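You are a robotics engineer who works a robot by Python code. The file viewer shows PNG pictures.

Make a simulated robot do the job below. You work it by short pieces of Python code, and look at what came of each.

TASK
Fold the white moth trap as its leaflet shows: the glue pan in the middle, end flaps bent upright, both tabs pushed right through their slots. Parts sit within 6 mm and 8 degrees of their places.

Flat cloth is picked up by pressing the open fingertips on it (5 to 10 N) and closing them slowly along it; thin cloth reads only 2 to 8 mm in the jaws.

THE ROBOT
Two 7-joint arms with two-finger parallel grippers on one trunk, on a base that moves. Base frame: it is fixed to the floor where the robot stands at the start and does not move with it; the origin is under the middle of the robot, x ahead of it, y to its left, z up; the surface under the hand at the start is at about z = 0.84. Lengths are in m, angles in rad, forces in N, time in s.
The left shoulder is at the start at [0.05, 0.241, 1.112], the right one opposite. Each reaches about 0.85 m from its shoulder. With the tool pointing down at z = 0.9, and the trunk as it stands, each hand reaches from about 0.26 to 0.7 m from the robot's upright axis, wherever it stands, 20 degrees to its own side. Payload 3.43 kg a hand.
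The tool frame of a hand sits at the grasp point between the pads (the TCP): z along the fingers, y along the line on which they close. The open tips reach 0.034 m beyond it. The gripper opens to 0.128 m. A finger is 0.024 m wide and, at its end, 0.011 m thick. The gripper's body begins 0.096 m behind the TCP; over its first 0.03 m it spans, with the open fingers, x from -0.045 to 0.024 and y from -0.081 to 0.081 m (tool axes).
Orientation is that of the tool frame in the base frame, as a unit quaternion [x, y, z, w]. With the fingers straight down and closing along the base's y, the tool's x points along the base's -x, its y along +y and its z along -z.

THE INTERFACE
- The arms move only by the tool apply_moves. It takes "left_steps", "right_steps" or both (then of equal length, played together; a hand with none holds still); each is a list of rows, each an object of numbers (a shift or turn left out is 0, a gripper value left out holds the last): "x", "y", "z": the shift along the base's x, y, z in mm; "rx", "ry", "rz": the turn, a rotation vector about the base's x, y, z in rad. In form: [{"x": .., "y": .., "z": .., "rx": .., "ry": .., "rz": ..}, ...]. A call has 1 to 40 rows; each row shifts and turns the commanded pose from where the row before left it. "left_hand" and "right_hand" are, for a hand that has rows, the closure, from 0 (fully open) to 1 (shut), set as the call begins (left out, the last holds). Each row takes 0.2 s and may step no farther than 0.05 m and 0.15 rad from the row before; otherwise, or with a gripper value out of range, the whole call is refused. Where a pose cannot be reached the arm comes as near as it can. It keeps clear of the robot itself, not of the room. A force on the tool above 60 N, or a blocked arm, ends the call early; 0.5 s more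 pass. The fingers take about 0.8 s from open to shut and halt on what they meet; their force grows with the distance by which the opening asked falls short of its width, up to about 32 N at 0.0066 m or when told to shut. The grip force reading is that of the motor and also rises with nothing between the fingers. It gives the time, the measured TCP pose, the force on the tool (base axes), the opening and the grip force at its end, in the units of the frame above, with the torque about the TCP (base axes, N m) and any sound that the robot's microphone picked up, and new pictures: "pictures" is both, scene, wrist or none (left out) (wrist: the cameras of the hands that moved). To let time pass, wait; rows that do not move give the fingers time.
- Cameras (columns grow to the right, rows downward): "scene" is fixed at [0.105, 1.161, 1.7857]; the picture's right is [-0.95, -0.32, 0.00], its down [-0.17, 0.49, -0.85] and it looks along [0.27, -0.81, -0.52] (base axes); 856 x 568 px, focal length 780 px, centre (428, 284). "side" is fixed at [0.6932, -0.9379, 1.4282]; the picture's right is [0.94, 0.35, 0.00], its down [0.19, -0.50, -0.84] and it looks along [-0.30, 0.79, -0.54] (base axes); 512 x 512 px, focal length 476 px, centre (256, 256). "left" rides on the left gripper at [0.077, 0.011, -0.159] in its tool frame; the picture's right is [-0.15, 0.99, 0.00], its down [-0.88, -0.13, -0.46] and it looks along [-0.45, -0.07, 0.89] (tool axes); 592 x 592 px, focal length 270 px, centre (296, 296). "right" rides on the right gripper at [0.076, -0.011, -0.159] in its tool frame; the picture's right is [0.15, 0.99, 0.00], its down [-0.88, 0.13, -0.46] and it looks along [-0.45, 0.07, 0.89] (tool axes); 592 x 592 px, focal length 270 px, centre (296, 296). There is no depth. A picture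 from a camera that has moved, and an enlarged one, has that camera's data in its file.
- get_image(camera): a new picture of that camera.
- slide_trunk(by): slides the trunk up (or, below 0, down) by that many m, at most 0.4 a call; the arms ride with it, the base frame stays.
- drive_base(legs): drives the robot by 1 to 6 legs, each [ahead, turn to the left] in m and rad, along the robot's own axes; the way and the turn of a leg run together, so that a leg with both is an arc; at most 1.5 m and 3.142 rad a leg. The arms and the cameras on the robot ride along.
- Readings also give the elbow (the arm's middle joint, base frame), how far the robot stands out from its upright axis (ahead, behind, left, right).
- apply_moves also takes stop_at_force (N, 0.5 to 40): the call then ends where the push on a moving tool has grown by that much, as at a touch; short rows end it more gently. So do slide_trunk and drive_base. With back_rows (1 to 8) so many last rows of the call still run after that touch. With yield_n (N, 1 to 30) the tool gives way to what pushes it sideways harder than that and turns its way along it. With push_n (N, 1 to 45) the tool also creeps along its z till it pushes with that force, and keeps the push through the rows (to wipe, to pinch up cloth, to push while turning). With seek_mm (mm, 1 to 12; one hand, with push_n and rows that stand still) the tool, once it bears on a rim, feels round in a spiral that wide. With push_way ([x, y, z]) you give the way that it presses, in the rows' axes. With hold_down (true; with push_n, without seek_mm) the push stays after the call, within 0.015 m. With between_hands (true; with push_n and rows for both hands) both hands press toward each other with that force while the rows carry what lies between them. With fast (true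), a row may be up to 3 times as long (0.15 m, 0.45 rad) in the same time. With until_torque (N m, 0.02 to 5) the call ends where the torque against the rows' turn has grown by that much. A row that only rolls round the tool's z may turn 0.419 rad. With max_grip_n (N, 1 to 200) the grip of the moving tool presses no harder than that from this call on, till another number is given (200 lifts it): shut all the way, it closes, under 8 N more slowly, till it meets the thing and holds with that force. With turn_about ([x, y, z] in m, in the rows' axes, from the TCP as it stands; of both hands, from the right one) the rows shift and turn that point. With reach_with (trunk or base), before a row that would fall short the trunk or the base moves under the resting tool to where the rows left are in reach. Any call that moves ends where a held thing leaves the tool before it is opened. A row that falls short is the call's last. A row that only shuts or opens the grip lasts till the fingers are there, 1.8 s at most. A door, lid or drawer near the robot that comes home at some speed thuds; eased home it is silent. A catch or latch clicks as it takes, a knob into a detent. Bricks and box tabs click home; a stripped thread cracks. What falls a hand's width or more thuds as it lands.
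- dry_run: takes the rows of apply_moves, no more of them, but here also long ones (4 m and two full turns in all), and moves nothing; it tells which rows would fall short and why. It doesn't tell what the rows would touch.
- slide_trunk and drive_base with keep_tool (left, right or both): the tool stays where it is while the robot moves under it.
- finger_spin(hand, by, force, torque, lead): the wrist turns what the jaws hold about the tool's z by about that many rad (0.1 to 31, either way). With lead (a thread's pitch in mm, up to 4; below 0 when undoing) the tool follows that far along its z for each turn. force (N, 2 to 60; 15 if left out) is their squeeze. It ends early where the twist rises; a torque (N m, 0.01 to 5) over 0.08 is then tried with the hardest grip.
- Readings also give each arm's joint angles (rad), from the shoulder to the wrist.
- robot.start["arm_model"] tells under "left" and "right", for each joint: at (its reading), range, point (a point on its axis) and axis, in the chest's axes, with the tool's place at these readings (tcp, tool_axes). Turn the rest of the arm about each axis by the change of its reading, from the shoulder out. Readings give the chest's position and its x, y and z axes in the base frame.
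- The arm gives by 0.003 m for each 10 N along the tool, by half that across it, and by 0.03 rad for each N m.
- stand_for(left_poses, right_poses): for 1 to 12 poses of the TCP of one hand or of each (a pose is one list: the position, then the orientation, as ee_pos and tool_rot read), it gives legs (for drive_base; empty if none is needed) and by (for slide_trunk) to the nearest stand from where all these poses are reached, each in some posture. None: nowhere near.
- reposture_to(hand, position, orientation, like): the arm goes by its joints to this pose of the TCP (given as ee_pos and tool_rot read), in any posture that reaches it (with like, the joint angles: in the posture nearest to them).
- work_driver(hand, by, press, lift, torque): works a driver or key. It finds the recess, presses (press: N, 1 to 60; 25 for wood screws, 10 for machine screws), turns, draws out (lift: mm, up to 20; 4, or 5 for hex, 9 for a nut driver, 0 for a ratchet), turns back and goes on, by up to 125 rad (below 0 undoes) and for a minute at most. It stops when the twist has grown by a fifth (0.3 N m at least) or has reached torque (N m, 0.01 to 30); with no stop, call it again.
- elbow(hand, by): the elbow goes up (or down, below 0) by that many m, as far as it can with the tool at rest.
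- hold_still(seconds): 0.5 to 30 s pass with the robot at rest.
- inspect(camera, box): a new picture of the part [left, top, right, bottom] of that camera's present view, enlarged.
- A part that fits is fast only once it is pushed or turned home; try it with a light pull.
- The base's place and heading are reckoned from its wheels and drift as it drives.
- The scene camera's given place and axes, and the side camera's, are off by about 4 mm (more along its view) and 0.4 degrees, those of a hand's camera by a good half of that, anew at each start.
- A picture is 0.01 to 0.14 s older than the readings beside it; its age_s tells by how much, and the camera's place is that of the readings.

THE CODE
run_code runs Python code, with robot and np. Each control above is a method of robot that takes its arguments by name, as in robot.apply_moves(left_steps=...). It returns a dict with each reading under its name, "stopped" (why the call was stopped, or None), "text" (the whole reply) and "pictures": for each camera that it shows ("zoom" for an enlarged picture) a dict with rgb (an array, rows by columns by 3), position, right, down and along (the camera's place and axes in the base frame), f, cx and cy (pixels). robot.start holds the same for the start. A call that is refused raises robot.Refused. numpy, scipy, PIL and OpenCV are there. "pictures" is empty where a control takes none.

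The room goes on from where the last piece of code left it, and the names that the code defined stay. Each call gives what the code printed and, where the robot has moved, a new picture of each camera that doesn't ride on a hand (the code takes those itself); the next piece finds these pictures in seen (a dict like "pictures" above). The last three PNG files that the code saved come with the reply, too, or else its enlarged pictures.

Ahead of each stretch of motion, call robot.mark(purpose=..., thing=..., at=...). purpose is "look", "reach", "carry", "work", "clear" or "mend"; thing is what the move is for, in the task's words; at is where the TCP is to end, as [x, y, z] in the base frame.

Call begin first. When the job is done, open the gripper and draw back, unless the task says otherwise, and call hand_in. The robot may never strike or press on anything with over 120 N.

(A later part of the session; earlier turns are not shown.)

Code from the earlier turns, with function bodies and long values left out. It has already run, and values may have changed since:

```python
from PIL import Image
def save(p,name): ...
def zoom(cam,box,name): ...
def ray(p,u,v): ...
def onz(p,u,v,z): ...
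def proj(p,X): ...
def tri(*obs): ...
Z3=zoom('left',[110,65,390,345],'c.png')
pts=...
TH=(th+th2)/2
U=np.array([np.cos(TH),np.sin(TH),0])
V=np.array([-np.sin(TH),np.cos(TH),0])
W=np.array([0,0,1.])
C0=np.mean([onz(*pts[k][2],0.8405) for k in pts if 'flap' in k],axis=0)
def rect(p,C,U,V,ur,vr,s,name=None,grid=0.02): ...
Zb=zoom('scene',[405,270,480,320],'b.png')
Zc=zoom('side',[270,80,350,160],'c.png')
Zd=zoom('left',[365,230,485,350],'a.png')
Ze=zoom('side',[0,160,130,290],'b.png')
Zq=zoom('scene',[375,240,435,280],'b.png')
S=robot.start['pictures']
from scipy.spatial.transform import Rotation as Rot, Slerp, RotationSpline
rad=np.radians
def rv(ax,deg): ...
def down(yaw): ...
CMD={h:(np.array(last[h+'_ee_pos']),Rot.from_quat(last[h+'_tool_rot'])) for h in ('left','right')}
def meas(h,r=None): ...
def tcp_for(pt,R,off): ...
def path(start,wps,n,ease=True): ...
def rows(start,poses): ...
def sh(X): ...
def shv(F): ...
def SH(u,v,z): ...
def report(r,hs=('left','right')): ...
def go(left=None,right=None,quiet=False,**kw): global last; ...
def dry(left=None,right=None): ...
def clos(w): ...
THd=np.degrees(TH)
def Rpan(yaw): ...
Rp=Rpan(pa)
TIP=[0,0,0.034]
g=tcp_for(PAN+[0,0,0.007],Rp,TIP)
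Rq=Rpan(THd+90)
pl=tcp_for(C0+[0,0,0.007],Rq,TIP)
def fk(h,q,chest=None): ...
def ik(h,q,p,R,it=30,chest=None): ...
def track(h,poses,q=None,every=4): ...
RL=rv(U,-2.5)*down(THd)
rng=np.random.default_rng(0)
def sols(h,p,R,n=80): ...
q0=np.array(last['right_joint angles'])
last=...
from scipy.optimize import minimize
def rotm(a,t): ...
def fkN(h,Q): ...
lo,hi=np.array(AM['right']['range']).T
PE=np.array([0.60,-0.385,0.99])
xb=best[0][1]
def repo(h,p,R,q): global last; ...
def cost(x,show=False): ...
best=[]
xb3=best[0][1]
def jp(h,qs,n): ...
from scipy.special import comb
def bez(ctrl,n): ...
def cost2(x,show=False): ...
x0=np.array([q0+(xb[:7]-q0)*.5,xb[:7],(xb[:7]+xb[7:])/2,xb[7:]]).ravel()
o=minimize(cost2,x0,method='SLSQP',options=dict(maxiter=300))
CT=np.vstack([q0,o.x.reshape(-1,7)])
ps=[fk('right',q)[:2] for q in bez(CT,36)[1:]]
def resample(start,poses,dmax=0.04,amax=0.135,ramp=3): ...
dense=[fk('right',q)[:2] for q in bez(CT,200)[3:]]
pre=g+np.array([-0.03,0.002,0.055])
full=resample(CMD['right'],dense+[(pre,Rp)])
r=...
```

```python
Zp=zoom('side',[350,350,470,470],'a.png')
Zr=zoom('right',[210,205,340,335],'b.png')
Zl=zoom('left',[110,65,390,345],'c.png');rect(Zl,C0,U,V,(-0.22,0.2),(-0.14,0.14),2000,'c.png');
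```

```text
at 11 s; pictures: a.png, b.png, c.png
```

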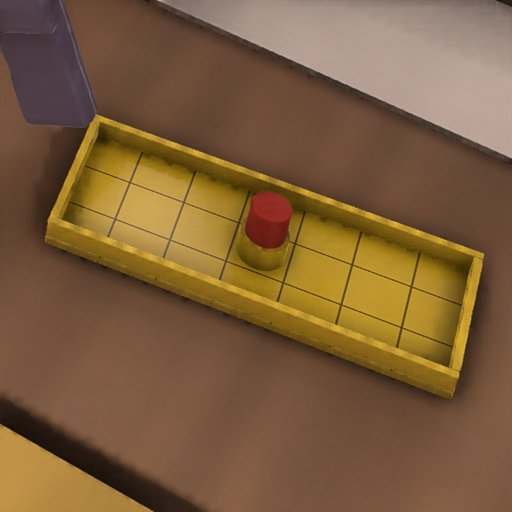

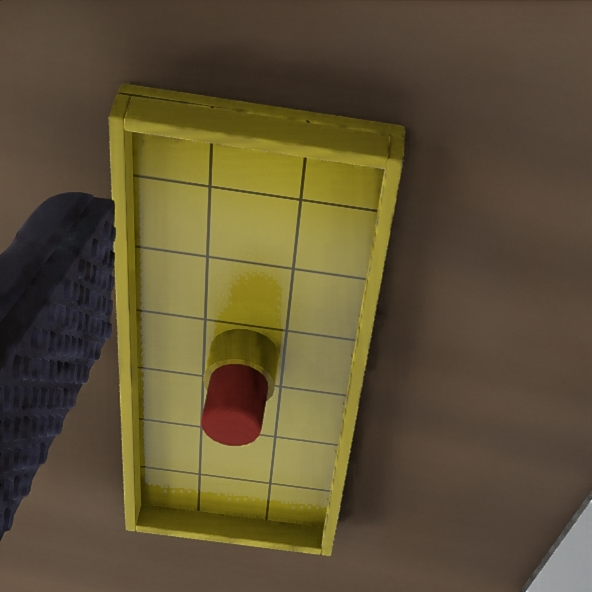

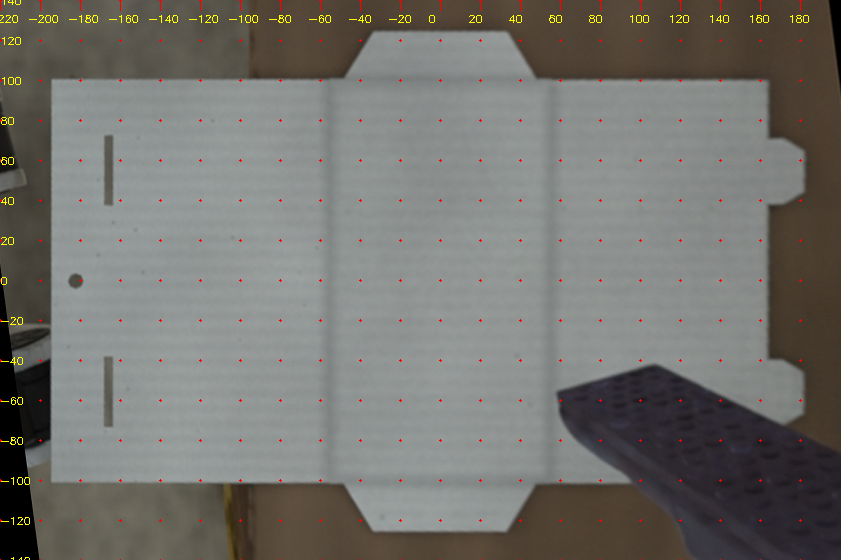

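```python
cs=[((48,219),(109,116)),((97,116),(403,157)),((484,254),(331,556)),((459,374),(125,530))]
for a,b in cs: print(tri((Zp,*a),(Zr,*b)),onz(Zr,*b,0.851),onz(Zp,*a,0.851))
c=[onz(Zr,*b,0.851) for a,b in cs]
PAN=np.mean(c,axis=0);pa=np.degrees(np.arctan2(*(c[2]+c[3]-c[0]-c[1])[[1,0]]));print(PAN,pa,[np.linalg.norm(c[i]-c[(i+1)%4]) for i in range(4)])
PAN[2]=0.839
beta=25;Rp=Rpan(pa);apan=rv(W,pa).apply([1,0,0])
g=tcp_for(PAN-0.008*apan+[0,0,0.0072],Rp,TIP)
track('right',[(g,Rp)]);dry(right=[(g+[-0.008,0,0.025],Rp),(g,Rp)]);
```

```text
(array([ 0.6709, -0.4239,  0.8568]), [0.1, 0.1]) [ 0.6751 -0.4258  0.851 ] [ 0.6706 -0.4188  0.851 ]
(array([ 0.6794, -0.3671,  0.8549]), [0.1, 0.1]) [ 0.6822 -0.3673  0.851 ] [ 0.6793 -0.3631  0.851 ]
(array([ 0.816 , -0.3854,  0.8566]), [0.5, 0.5]) [ 0.825  -0.3859  0.851 ] [ 0.8169 -0.3805  0.851 ]
(array([ 0.8079, -0.4419,  0.8577]), [0.3, 0.3]) [ 0.817  -0.4448  0.851 ] [ 0.8094 -0.4358  0.851 ]
[ 0.7498 -0.4059  0.851 ] -7.5316320637364305 [np.float64(0.058925910767109305), np.float64(0.1439365727251234), np.float64(0.05938373095669653), np.float64(0.1431607964435581)]
0 [ 1.27  0.34 -0.29  0.55  0.39 -1.36 -0.02] 0.0 [ 0.3366 -0.3383  1.0427]
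every row is in reach
at 11 s; pictures: scene, side
```

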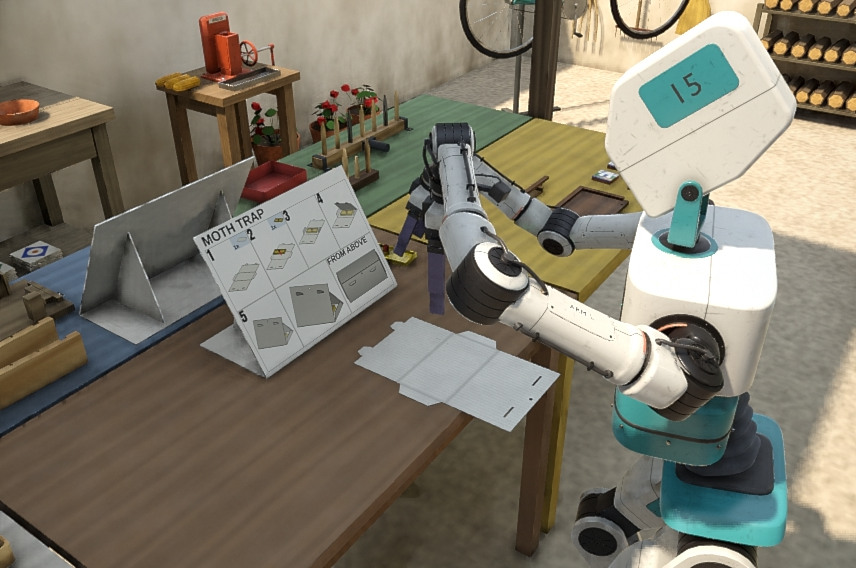

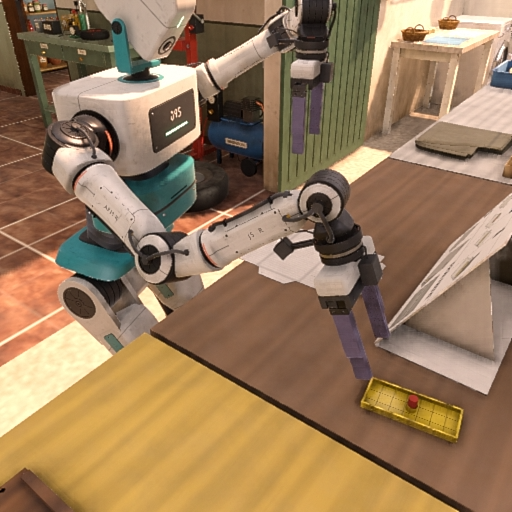

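```python
from scipy.optimize import least_squares
Zr2=zoom('right',[335,250,415,330],'a.png')
Zl2=zoom('left',[155,250,235,330],'b.png')
Zs2=zoom('side',[335,305,415,385],'c.png')
st=robot.start
def tippt(h,r,x,side,out=0):
    p,R=meas(h,r);return p+R.apply([x,side*(r[h+'_grip_width']/2+out),0.034])
for nm,Z,h,r_,sd in (('Zr2',Zr2,'right',last,1),('Zr',Zr,'right',last,-1),('Zl2',Zl2,'left',last,-1),('Zd',Zd,'left',st,1),('Zs2',Zs2,'right',last,1),('Zc',Zc,'left',st,1),('Ze',Ze,'right',st,1),('Zb',Zb,'left',st,1)):
    print(nm,[proj(Z,tippt(h,r_,x,sd)).round() for x in (0.012,-0.012)])
print([proj(Zb,tippt('left',st,x,1,0.011)).round() for x in (0.012,-0.012)])
```

```text
Zr2 [array([172.,  95.]), array([116., 304.])]
Zr [array([133., 187.]), array([126., 322.])]
Zl2 [array([405., 131.]), array([469., 336.])]
Zd [array([68., 67.]), array([ 69., 215.])]
Zs2 [array([242., 204.]), array([334., 206.])]
Zc [array([245., 340.]), array([309., 347.])]
Ze [array([309., 298.]), array([357., 308.])]
Zb [array([435., 470.]), array([279., 441.])]
[array([413., 509.]), array([255., 480.])]
at 11 s; pictures: a.png, b.png, c.png
```

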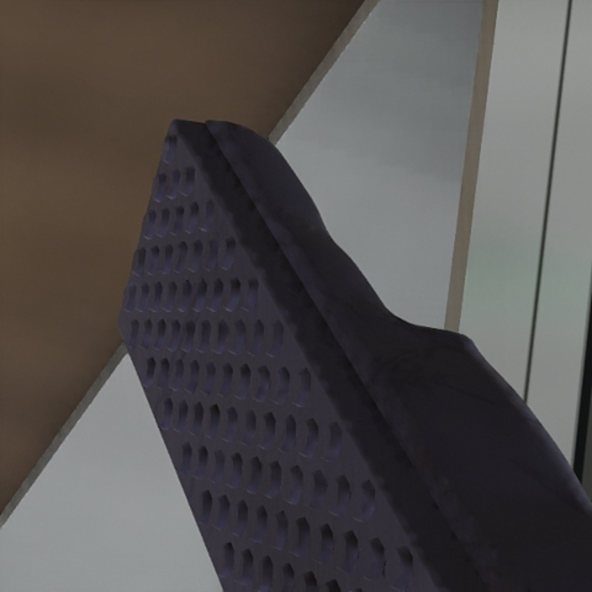

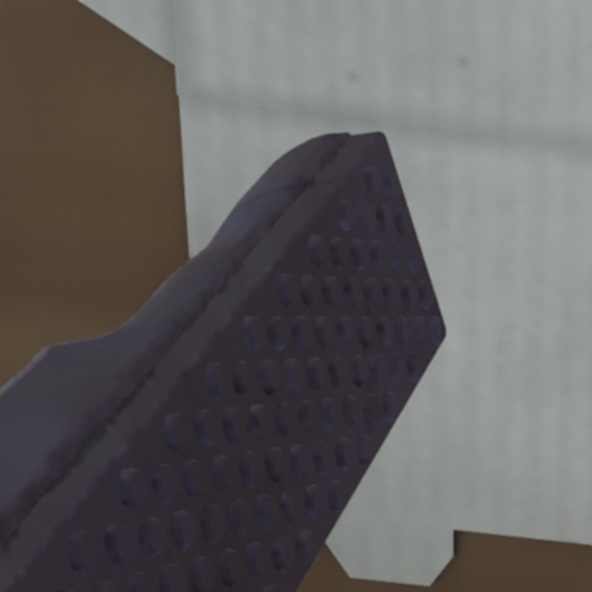

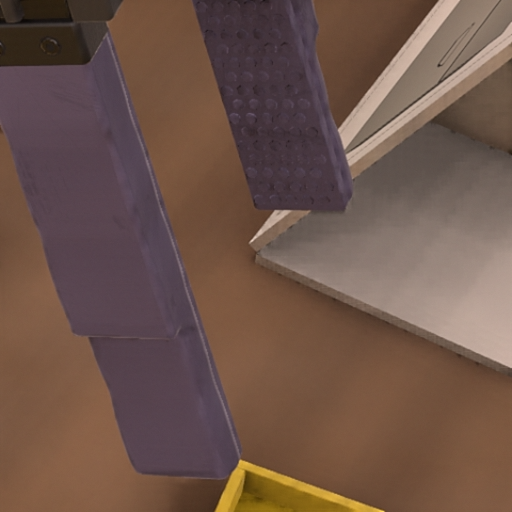

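```python
def corr(p,cam,par=None):
    par=CAL[cam] if par is None else par
    A=np.array([p['right'],p['down'],p['along']]).T
    A2=A@Rot.from_rotvec(par[3:6]).as_matrix()
    q=dict(p);q['position']=p['position']+A@par[:3];q['right'],q['down'],q['along']=A2.T;return q
def mkzoom(p,box,w,h):
    s=min(w/(box[2]-box[0]),h/(box[3]-box[1]));q=dict(p);q['f']=p['f']*s
    q['cx']=(p['cx']-(box[0]+box[2])/2)*s+w/2;q['cy']=(p['cy']-(box[1]+box[3])/2)*s+h/2;return q
Zp0=mkzoom(S['side'],[330,325,450,445],512,512)
Lfull=dict(Z3);Lfull.update(f=Z3['f']*280/592,cx=296,cy=296);Zl0=mkzoom(Lfull,[60,330,140,410],592,592)
cams=['scene','side','left','right']
tips=[('right',Zr2,'right',last,1,0,(172,120),(117,322)),('right',Zr,'right',last,-1,0,(115,199),(110,334)),
('left',Zl2,'left',last,-1,0,(385,131),(447,334)),('left',Zd,'left',st,1,0,(73,69),(73,215)),
('side',Zs2,'right',last,1,0,(254,209),(346,212)),('side',Zc,'left',st,1,0,(248,344),(312,350)),('side',Ze,'right',st,1,0,(313,303),(361,313)),
('scene',Zb,'left',st,1,0.010,(436,516),(279,488))]
shp={'nearL':('a',1),'nearR':('a',-1),'farL':('b',1),'farR':('b',-1)}
def res(x):
    cal={c:x[6*i:6*i+6] for i,c in enumerate(cams)};y=x[24:]
    cx,cy,cz,th,hw,la,lb,fv,fu,hu,pl_,pw,ph,p0x,p0y,p0a,p1x,p1y,p1a,gap=y
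    out=[]
    def ob(cam,Z,X,uv,sig=0.0004):
        o,d=ray(corr(Z,cam,cal[cam]),*uv);e=(X-o)-d*((X-o)@d);out.extend(e/sig)
    for c in cams:
        k=1 if c in('scene','side') else 0.6
        out.extend(cal[c][:3]/(np.array([.003,.003,.005])*k));out.extend(cal[c][3:]/(0.005*k))
    for cam,Z,h,r_,sd,o_,a,b in tips:
        ob(cam,Z,tippt(h,r_,0.012,sd,o_+gap),a);ob(cam,Z,tippt(h,r_,-0.012,sd,o_+gap),b)
    def Sp(u,v): return np.array([cx+u*np.cos(th)-v*np.sin(th),cy+u*np.sin(th)+v*np.cos(th),cz])
    M={'nearL':Sp(-la,hw),'nearR':Sp(-la,-hw),'farL':Sp(lb,hw),'farR':Sp(lb,-hw),'flapL_near':Sp(-fu,fv),'flapL_far':Sp(fu,fv),'flapR_near':Sp(-fu,-fv),'flapR_far':Sp(fu,-fv),'hole':Sp(-hu,0)}
    for k,os_ in pts.items():
        for cam,(Z,u,v) in zip(cams,os_): ob(cam,Z,M[k],(u,v))
    def Pp(px,py,a,i,j,top=1): return np.array([px+i*pl_*np.cos(a)-j*pw*np.sin(a),py+i*pl_*np.sin(a)+j*pw*np.cos(a),cz-0.0015+ph*top])
    ij=[(-1,-1),(-1,1),(1,1),(1,-1)]
    for (i,j),(a,b),a0 in zip(ij,cs,[(49,234),(100,140),(462,265),(431,375)]):
        ob('side',Zp,Pp(p1x,p1y,p1a,i,j),a);ob('right',Zr,Pp(p1x,p1y,p1a,i,j),b);ob('side',Zp0,Pp(p0x,p0y,p0a,i,j),a0)
    ob('scene',Zq,Pp(p0x,p0y,p0a,-1,-1),(748,311));ob('scene',Zq,Pp(p0x,p0y,p0a,-1,1),(601,465));ob('scene',Zq,Pp(p0x,p0y,p0a,-1,1,0),(598,523))
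    ob('left',Zl0,Pp(p0x,p0y,p0a,-1,-1),(127,162));ob('left',Zl0,Pp(p0x,p0y,p0a,-1,-1,0),(161,134));ob('right',Zr,Pp(p1x,p1y,p1a,-1,1,0),(405,125));ob('right',Zr,Pp(p1x,p1y,p1a,-1,-1,0),(122,83))
    return np.array(out)
x0=np.r_[np.zeros(24),C0,TH,.1,.193,.163,.125,.0335,.182,.07,.0285,.012,.7025,-.3685,rad(-7.2),.745,-.404,rad(-7.5),0.001]
o=least_squares(res,x0,x_scale=0.001,loss='soft_l1');print(np.sqrt(np.mean(o.fun**2)));print(o.x[:24].reshape(4,6));print(o.x[24:])
CAL={c:o.x[6*i:6*i+6] for i,c in enumerate(cams)};BA=o.x[24:]
```

```text
0.8467345327833116
[[ 0.0026  0.0051  0.0057  0.0051 -0.0048 -0.0027]
 [ 0.0005  0.0009  0.0009  0.0032 -0.0024  0.0037]
 [ 0.0018 -0.0008  0.0024 -0.0032 -0.0041 -0.0059]
 [ 0.0005 -0.0015  0.0026  0.006   0.0049  0.0025]]
[ 0.4618 -0.0255  0.8433 -0.2733  0.0996  0.1922  0.162   0.124   0.033   0.1807  0.0688  0.0282  0.0121  0.7039 -0.3692 -0.1341  0.7415 -0.4023
 -0.1295  0.0007]
at 11 s; pictures: none, as the robot has not moved
```

```python
pa=-7.42;PAN=np.array([0.742,-0.4025,0.841]);Rp=Rpan(pa);apan=rv(W,pa).apply([1,0,0])
g=tcp_for(PAN-0.004*apan+[0,0,0.0077],Rp,TIP)
robot.mark(purpose='reach',thing='glue pan',at=g.tolist())
r=go(right=path(CMD['right'],[(g+[-0.012,0.002,0.028],Rp),(g,Rp)],8),pictures='wrist')
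R2=r['pictures']['right'];save(R2,'a.png')
Zp=zoom('side',[350,350,470,470],'b.png')
```

```text
t 12.7 stopped: None {}
  left tcp [0.4363 0.0656 1.1076] tip(sheet) [-48.5  81.3 233.1] meas-cmd [ 0.03 -0.1   0.1 ] rot [ 0.03 -0.11  0.  ] F [-1.35  0.35  0.2 ] T [0.01 0.01 0.04] w 0.1282 g 0.1
  right tcp [ 0.7236 -0.3998  0.8808] tip(sheet) [ 369.  -285.8    9.4] meas-cmd [-0.27  0.26  1.29] rot [0.12 0.27 0.29] F [-0.8  -0.12 -0.5 ] T [ 0.02 -0.01 -0.03] w 0.0898 g 0.0
at 13 s; pictures: scene, side, a.png, b.png
```

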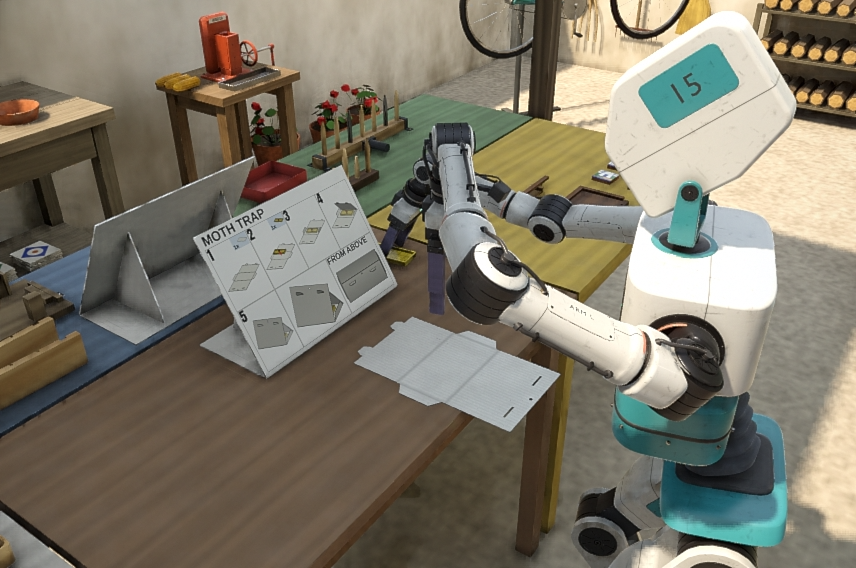

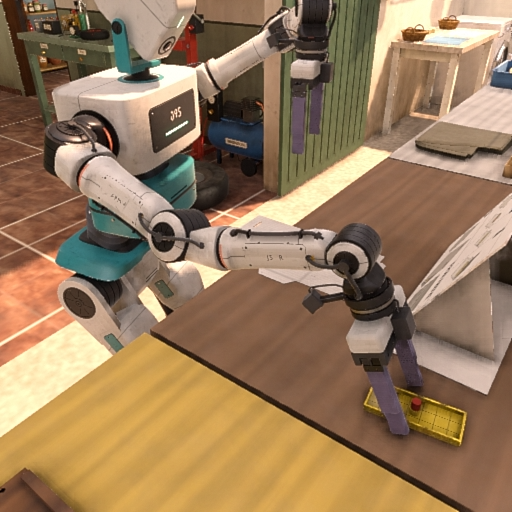

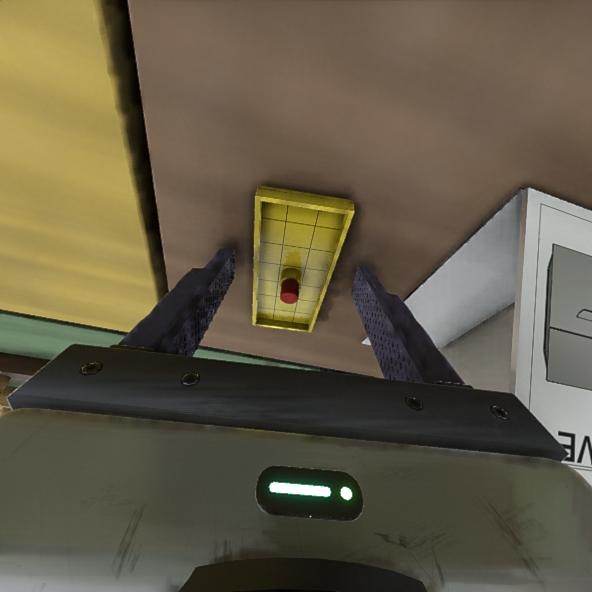

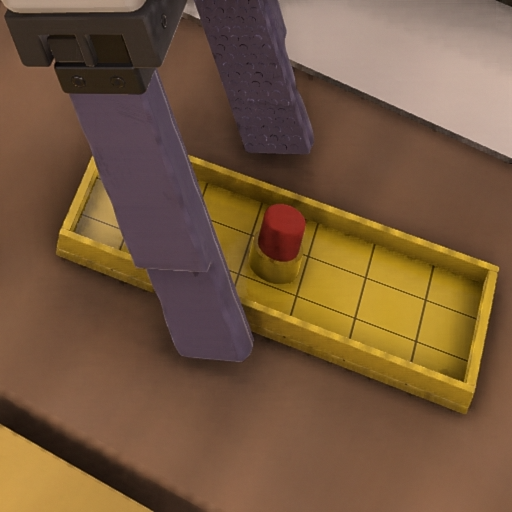

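```python
def cz(cam,box,name): return corr(zoom(cam,box,name),cam)
Zr=cz('right',[225,180,385,340],'a.png')
Zp=cz('side',[350,350,470,470],'b.png')
c=[onz(Zp,*uv,0.854) for uv in [(60,232),(498,268),(473,388)]];print(c,(c[0]+c[1])/2)
```

```text
[array([ 0.673 , -0.4249,  0.854 ]), array([ 0.8179, -0.388 ,  0.854 ]), array([ 0.8102, -0.4423,  0.854 ])] [ 0.7455 -0.4065  0.854 ]
at 13 s; pictures: a.png, b.png
```

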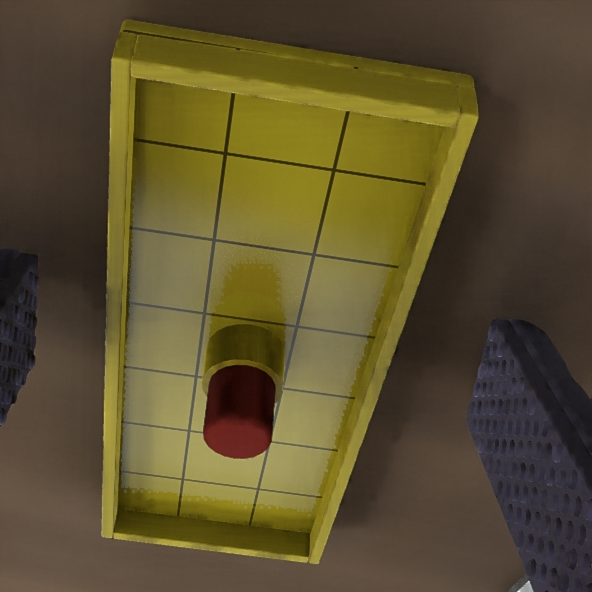

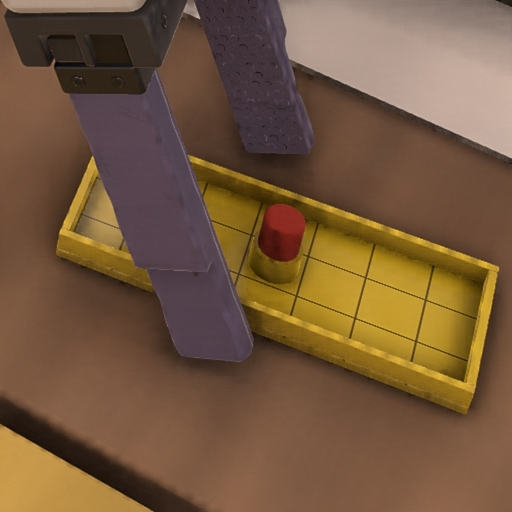

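```python
c=[onz(Zr,*uv,0.854) for uv in [(111,56),(479,116),(318,564),(101,537)]]
PAN=np.mean(c,axis=0);print(PAN,np.degrees(np.arctan2(*(c[2]+c[3]-c[0]-c[1])[[1,0]])),[np.linalg.norm(c[i]-c[(i+1)%4]) for i in range(4)])
PAN[2]=0.841
g=tcp_for(PAN-0.005*apan+[0,0,0.0074],Rp,TIP)
r=go(right=path(CMD['right'],[(g,Rp)],2)+[(g,Rp)]*4,right_hand=1.0,max_grip_n=12)
Zr=cz('right',[225,180,385,340],'a.png');Zp=cz('side',[350,350,470,470],'b.png')
```

```text
[ 0.7409 -0.4023  0.854 ] -7.368186371581458 [np.float64(0.05633493185609622), np.float64(0.1348669848638183), np.float64(0.05596664100613594), np.float64(0.1348645710036933)]
t 14.3 stopped: None {}
  left tcp [0.4363 0.0657 1.1075] tip(sheet) [-48.5  81.3 233. ] meas-cmd [0. 0. 0.] rot [0. 0. 0.] F [-0.45  0.5   0.2 ] T [ 0.01  0.01 -0.01] w 0.1282 g 0.0
  right tcp [ 0.7231 -0.4004  0.8789] tip(sheet) [ 368.8 -286.7    7.6] meas-cmd [ 1.52 -0.19 -0.31] rot [ 0.02  0.11 -0.21] F [-0.4  0.3  1.1] T [0.02 0.01 0.04] w 0.0691 g 0.0
at 15 s; pictures: scene, side, a.png, b.png
```

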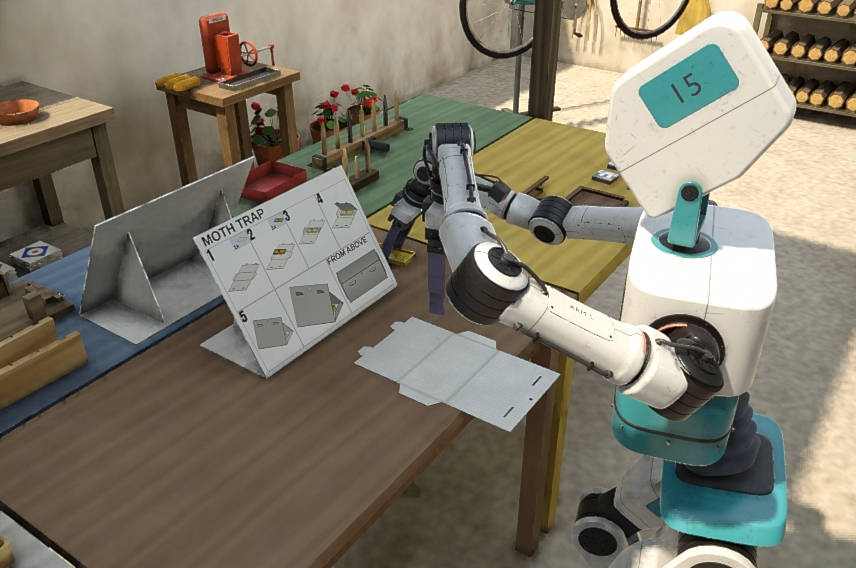

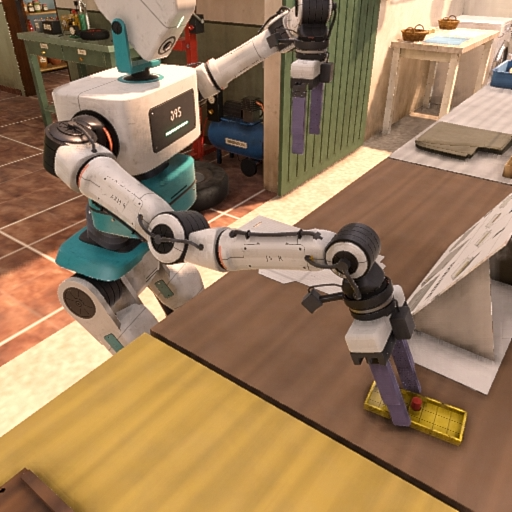

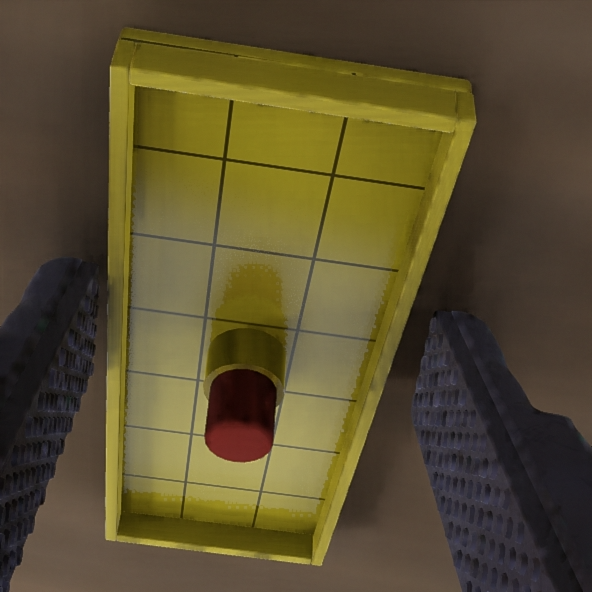

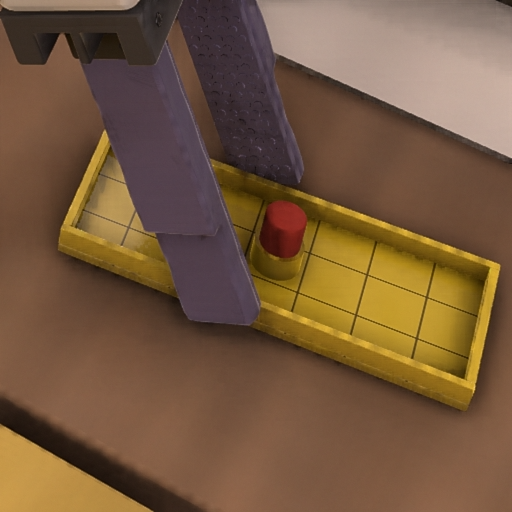

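```python
r=robot.get_image(camera='right');print(r['text'])
Rq=Rpan(THd+90)
pR,RR=meas('right')
pan_in_tool=RR.inv().apply(np.array([0.7455,-0.4032,0.8395])-pR)
C0=np.array([0.4612,-0.0256,0.841])
pl=tcp_for(C0,Rq,pan_in_tool)
pr=path(CMD['right'],[(g+[-0.015,0,0.03],Rp),(np.array([0.56,-0.34,0.94]),Rpan(8)),(np.array([0.465,-0.16,0.935]),Rpan(55)),(pl+[0,0,0.015],Rq)],24)
plft=path(CMD['left'],[(SH(-5,135,150),RL),(SH(0,120,34+50),RL)],16);plft+=[plft[-1]]*8
dry(left=plft,right=pr);track('right',pr)
```

```text
taken
every row is in reach
3 [ 1.16  0.4  -0.25  0.89  0.41 -1.58  0.05] 0.0 [ 0.3213 -0.3574  1.0159]
7 [ 0.9   0.5  -0.15  1.49  0.55 -1.88  0.09] 0.0 [ 0.2763 -0.3874  0.9582]
11 [ 0.73  0.58 -0.15  1.89  0.85 -2.01  0.08] 0.0001 [ 0.2396 -0.4079  0.9319]
15 [ 0.76  0.51 -0.31  2.02  1.07 -2.01 -0.07] 0.0 [ 0.2517 -0.3871  0.927 ]
19 [ 0.8   0.37 -0.49  1.96  1.06 -1.96 -0.2 ] 0.0 [ 0.2721 -0.3438  0.9212]
23 [ 0.8   0.29 -0.58  1.89  1.03 -1.9  -0.28] 0.0 [ 0.2781 -0.3187  0.9165]
at 15 s; pictures: scene, side
```

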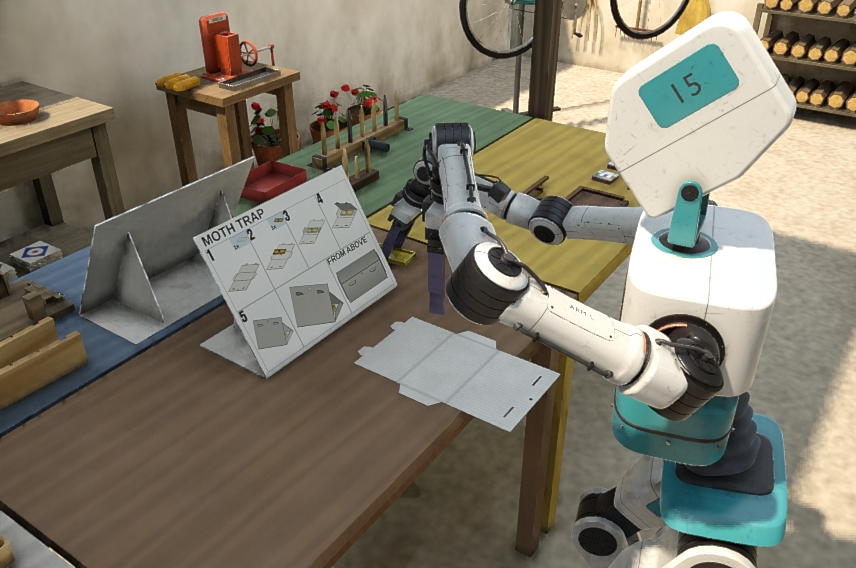

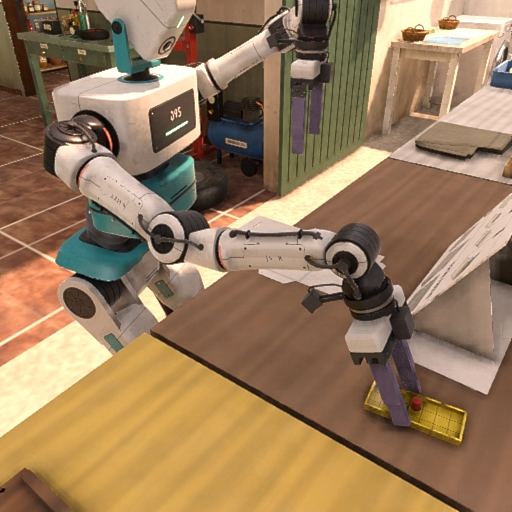

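```python
robot.mark(purpose='carry',thing='glue pan',at=pl.tolist())
last=robot.elbow(hand='right',by=0.075);report(last,['right']);print(last['right_joint angles'],last['right_elbow'])
if 0.05<last['right_grip_width']<0.06 and last['right_grasp_force']>5:
    r=go(left=plft,right=pr,left_hand=clos(0.036),pictures='wrist');print(r['text'])
    save(r['pictures']['right'],'a.png');save(r['pictures']['left'],'b.png')
```

```text
t 17.2 stopped: None {}
  right tcp [ 0.7228 -0.4005  0.8791] tip(sheet) [ 368.3 -287.3    7.3] meas-cmd [ 1.26 -0.37 -0.11] rot [-0.31 -0.07 -0.17] F [-0.25  0.87 -0.8 ] T [ 0.05 -0.05  0.01] w 0.0577 g 9.7
[1.546, 0.564, -1.588, 0.646, 1.478, -1.112, 0.241] [0.3203, -0.3907, 1.1049]
t 22.3 stopped: None {}
  left tcp [0.4932 0.0906 0.9249] tip(sheet) [ -0.9 119.   49.9] meas-cmd [-0.94  0.52 -0.1 ] rot [-0.05 -0.    0.2 ] F [-0.14 -0.25  0.8 ] T [-0.02 -0.01  0.02] w 0.0362 g 0.0
  right tcp [ 0.4555 -0.0483  0.896 ] tip(sheet) [ 0.9 -9.1 24.2] meas-cmd [ 0.54 -0.75  0.64] rot [-0.14 -0.2  -0.27] F [-0.74 -0.31 -0.9 ] T [-0.05 -0.02  0.  ] w 0.0577 g 9.5
time_s: 22.3
left_ee_pos: [0.4932, 0.0906, 0.9249]
left_tool_rot: [0.136, 0.99, -0.022, -0.003]
left_wrist_force: [-0.2, -0.2, 0.8]
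left_ft_torque: [-0.02, 0.0, 0.02]
left_grip_width: 0.0362
left_grasp_force: 0.0
left_joint angles: [1.772, 0.433, -1.691, 1.513, 1.784, -1.518, 0.794]
left_elbow: [0.3329, 0.3517, 1.1648]
right_ee_pos: [0.4555, -0.0483, 0.896]
right_tool_rot: [-0.587, 0.78, 0.128, 0.173]
right_wrist_force: [-0.8, -0.1, -0.9]
right_ft_torque: [-0.05, -0.01, 0.0]
right_grip_width: 0.0577
right_grasp_force: 9.5
right_joint angles: [1.597, 0.67, -1.6, 1.887, 1.618, -1.119, -0.08]
right_elbow: [0.3055, -0.4188, 1.1161]
left joints allow a turn about the tool's z of: [3.665, -2.269]
right joints allow a turn about the tool's z of: [3.142, -2.793]
trunk travel left (down, up): [-0.283, 0.118]
robot x, y, heading: [-0.0018, -0.0016, -0.005]
stands out: [0.543, 0.28, 0.417, 0.476]
chest position: [0.0007, 0.0004, 1.1086]
chest axes: [[1.0, 0.0, 0.0], [0.0, 1.0, 0.0], [0.0, 0.0, 1.0]]
at 22 s; pictures: scene, side, a.png, b.png
```

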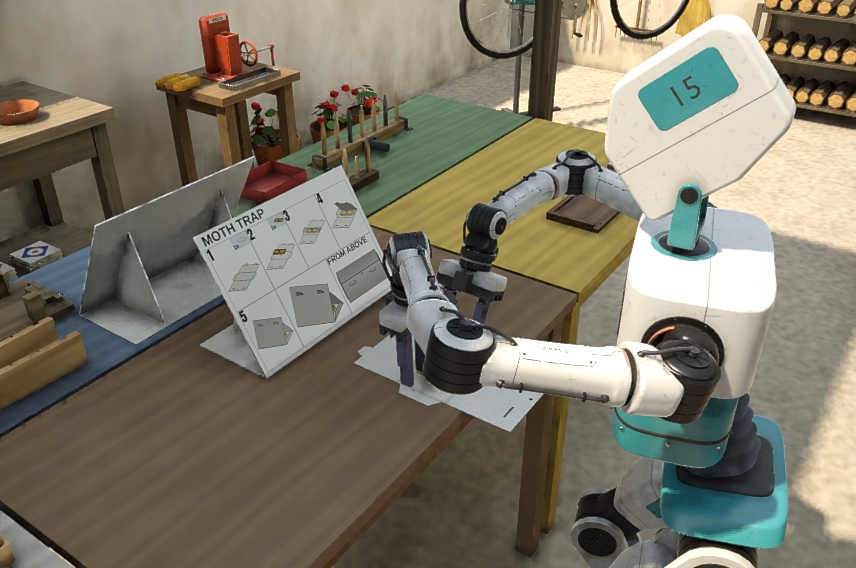

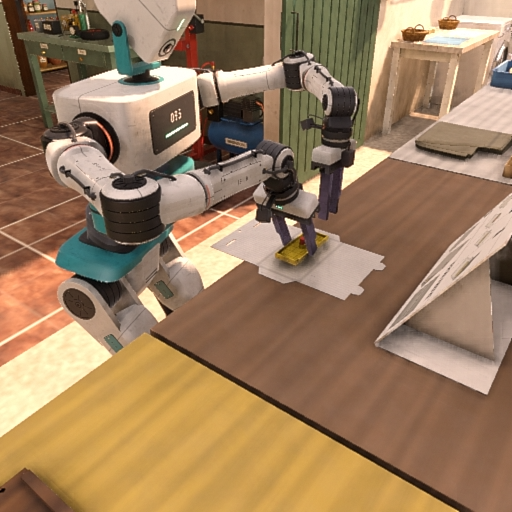

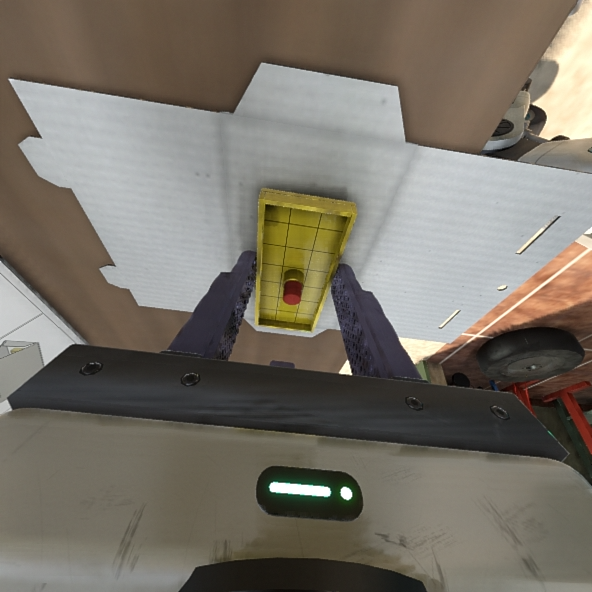

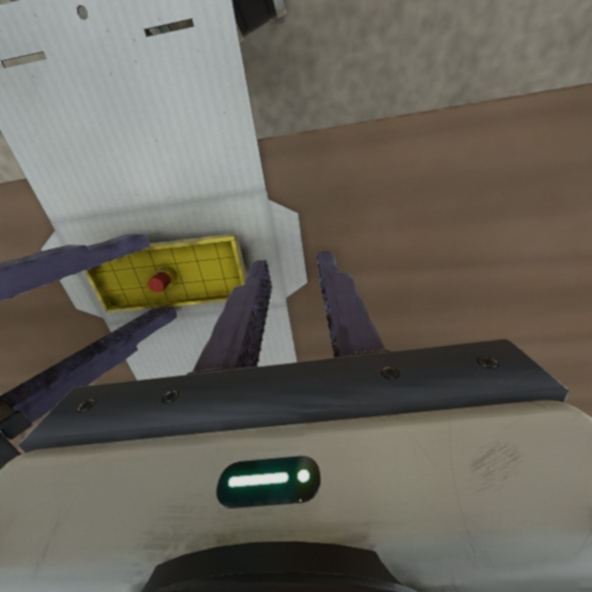

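```python
Zl=cz('left',[20,120,340,440],'a.png');Zr=cz('right',[170,50,470,350],'b.png')
def two(Z,z1,z2,name,ur=(-0.08,0.08),vr=(-0.14,0.14),s=3000):
    Image.fromarray(np.hstack([rect(Z,np.r_[C0[:2],z],U,V,ur,vr,s) for z in (z1,z2)])).save(name)
two(Zl,0.841,0.8685,'a.png');two(Zr,0.841,0.8685,'b.png')
```

```text
at 22 s; pictures: a.png, b.png
```

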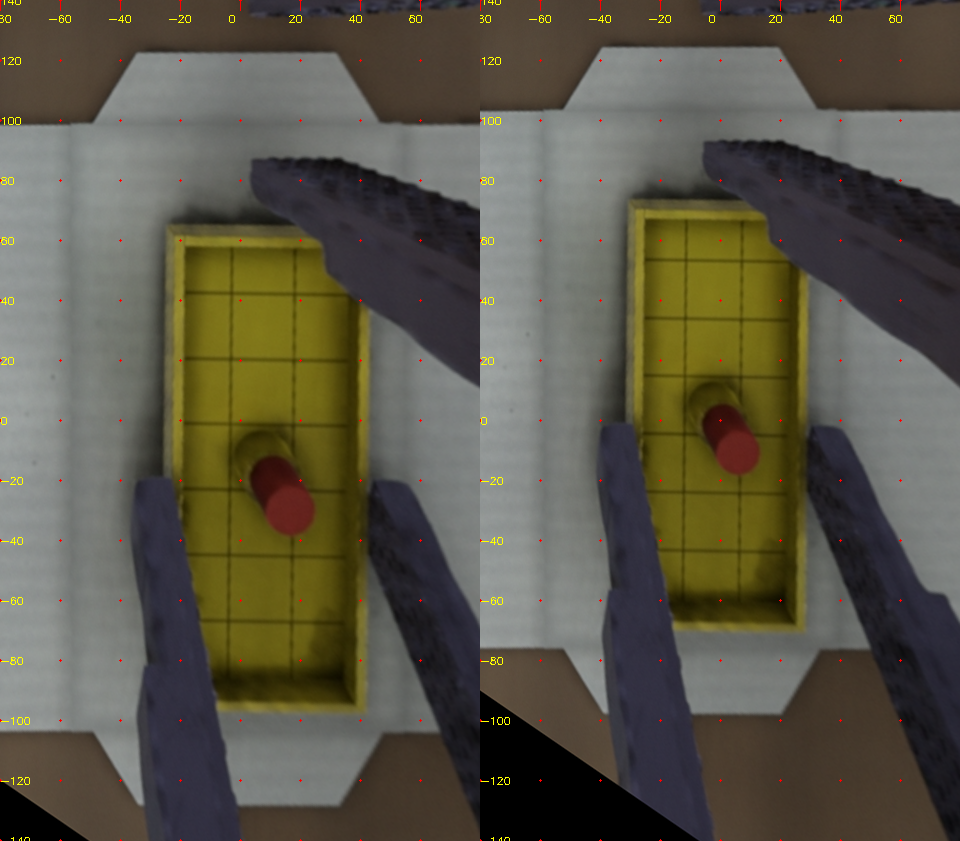

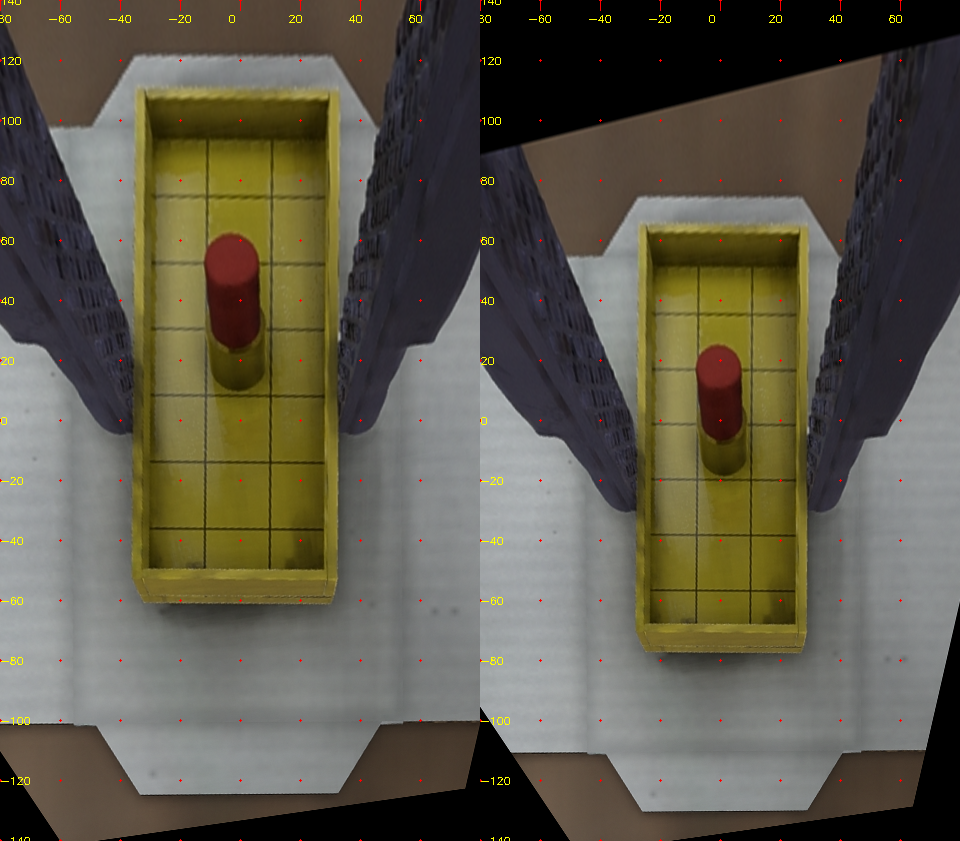

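```python
tgt=pl-0.0013*U-0.0005*V
ps=[(tgt+[0,0,z/1000],Rq) for z in (11,7,4,2.5,1.5,0.5,-0.5,-1.5,-2.5,-3.5)]
robot.mark(purpose='carry',thing='glue pan',at=tgt.tolist())
r=go(right=ps,stop_at_force=2.5);print(r['text'][:600])
Zl=cz('left',[20,120,340,440],'a.png');Zr=cz('right',[170,50,470,350],'b.png')
two(Zl,0.841,0.853,'a.png');two(Zr,0.841,0.853,'b.png')
```

```text
t 24.5 stopped: stopped in row 9 (right hand): the force on the tool changed by as much as was asked; the commanded pose now lies on the row's line, as far along as the tool got {}
  left tcp [0.4932 0.0906 0.9248] tip(sheet) [ -0.9 119.   49.8] meas-cmd [-0.94  0.52 -0.2 ] rot [-0.05 -0.    0.2 ] F [ 0.08  0.44 -0.5 ] T [0.   0.03 0.  ] w 0.0362 g 0.1
  right tcp [ 0.4534 -0.0466  0.8828] tip(sheet) [-1.6 -8.  11. ] meas-cmd [-0.64  0.82  5.94] rot [-0.07 -0.11 -0.25] F [ 0.88 -0.17 -0.3 ] T [ 0.05  0.01 -0.06] w 0.0577 g 9.6
time_s: 24.5
left_ee_pos: [0.4932, 0.0906, 0.9248]
left_tool_rot: [0.136, 0.99, -0.022, -0.003]
left_wrist_force: [0.2, 0.4, -0.5]
left_ft_torque: [0.01, 0.03, 0.0]
left_grip_width: 0.0362
left_grasp_force: 0.1
left_joint angles: [1.772, 0.433, -1.691, 1.513, 1.784, -1.518, 0.794]
left_elbow: [0.3329, 0.3517, 1.1648]
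right_ee_pos: [0.4534, -0.0466, 0.8828]
right_tool_rot: [-0.587, 0.78, 0.129, 0.173]
right_wrist_force: [0.8, -0.4, -0.3]
right_ft_torque: [0.05, 0.0, -0.06]
right_grip_width: 0.0577
right_grasp_force: 9.6
right_joint angles: [1.571, 0.672, -1.613, 1.895, 1.587, -1.096, -0.073]
ri
at 25 s; pictures: scene, side, a.png, b.png
```

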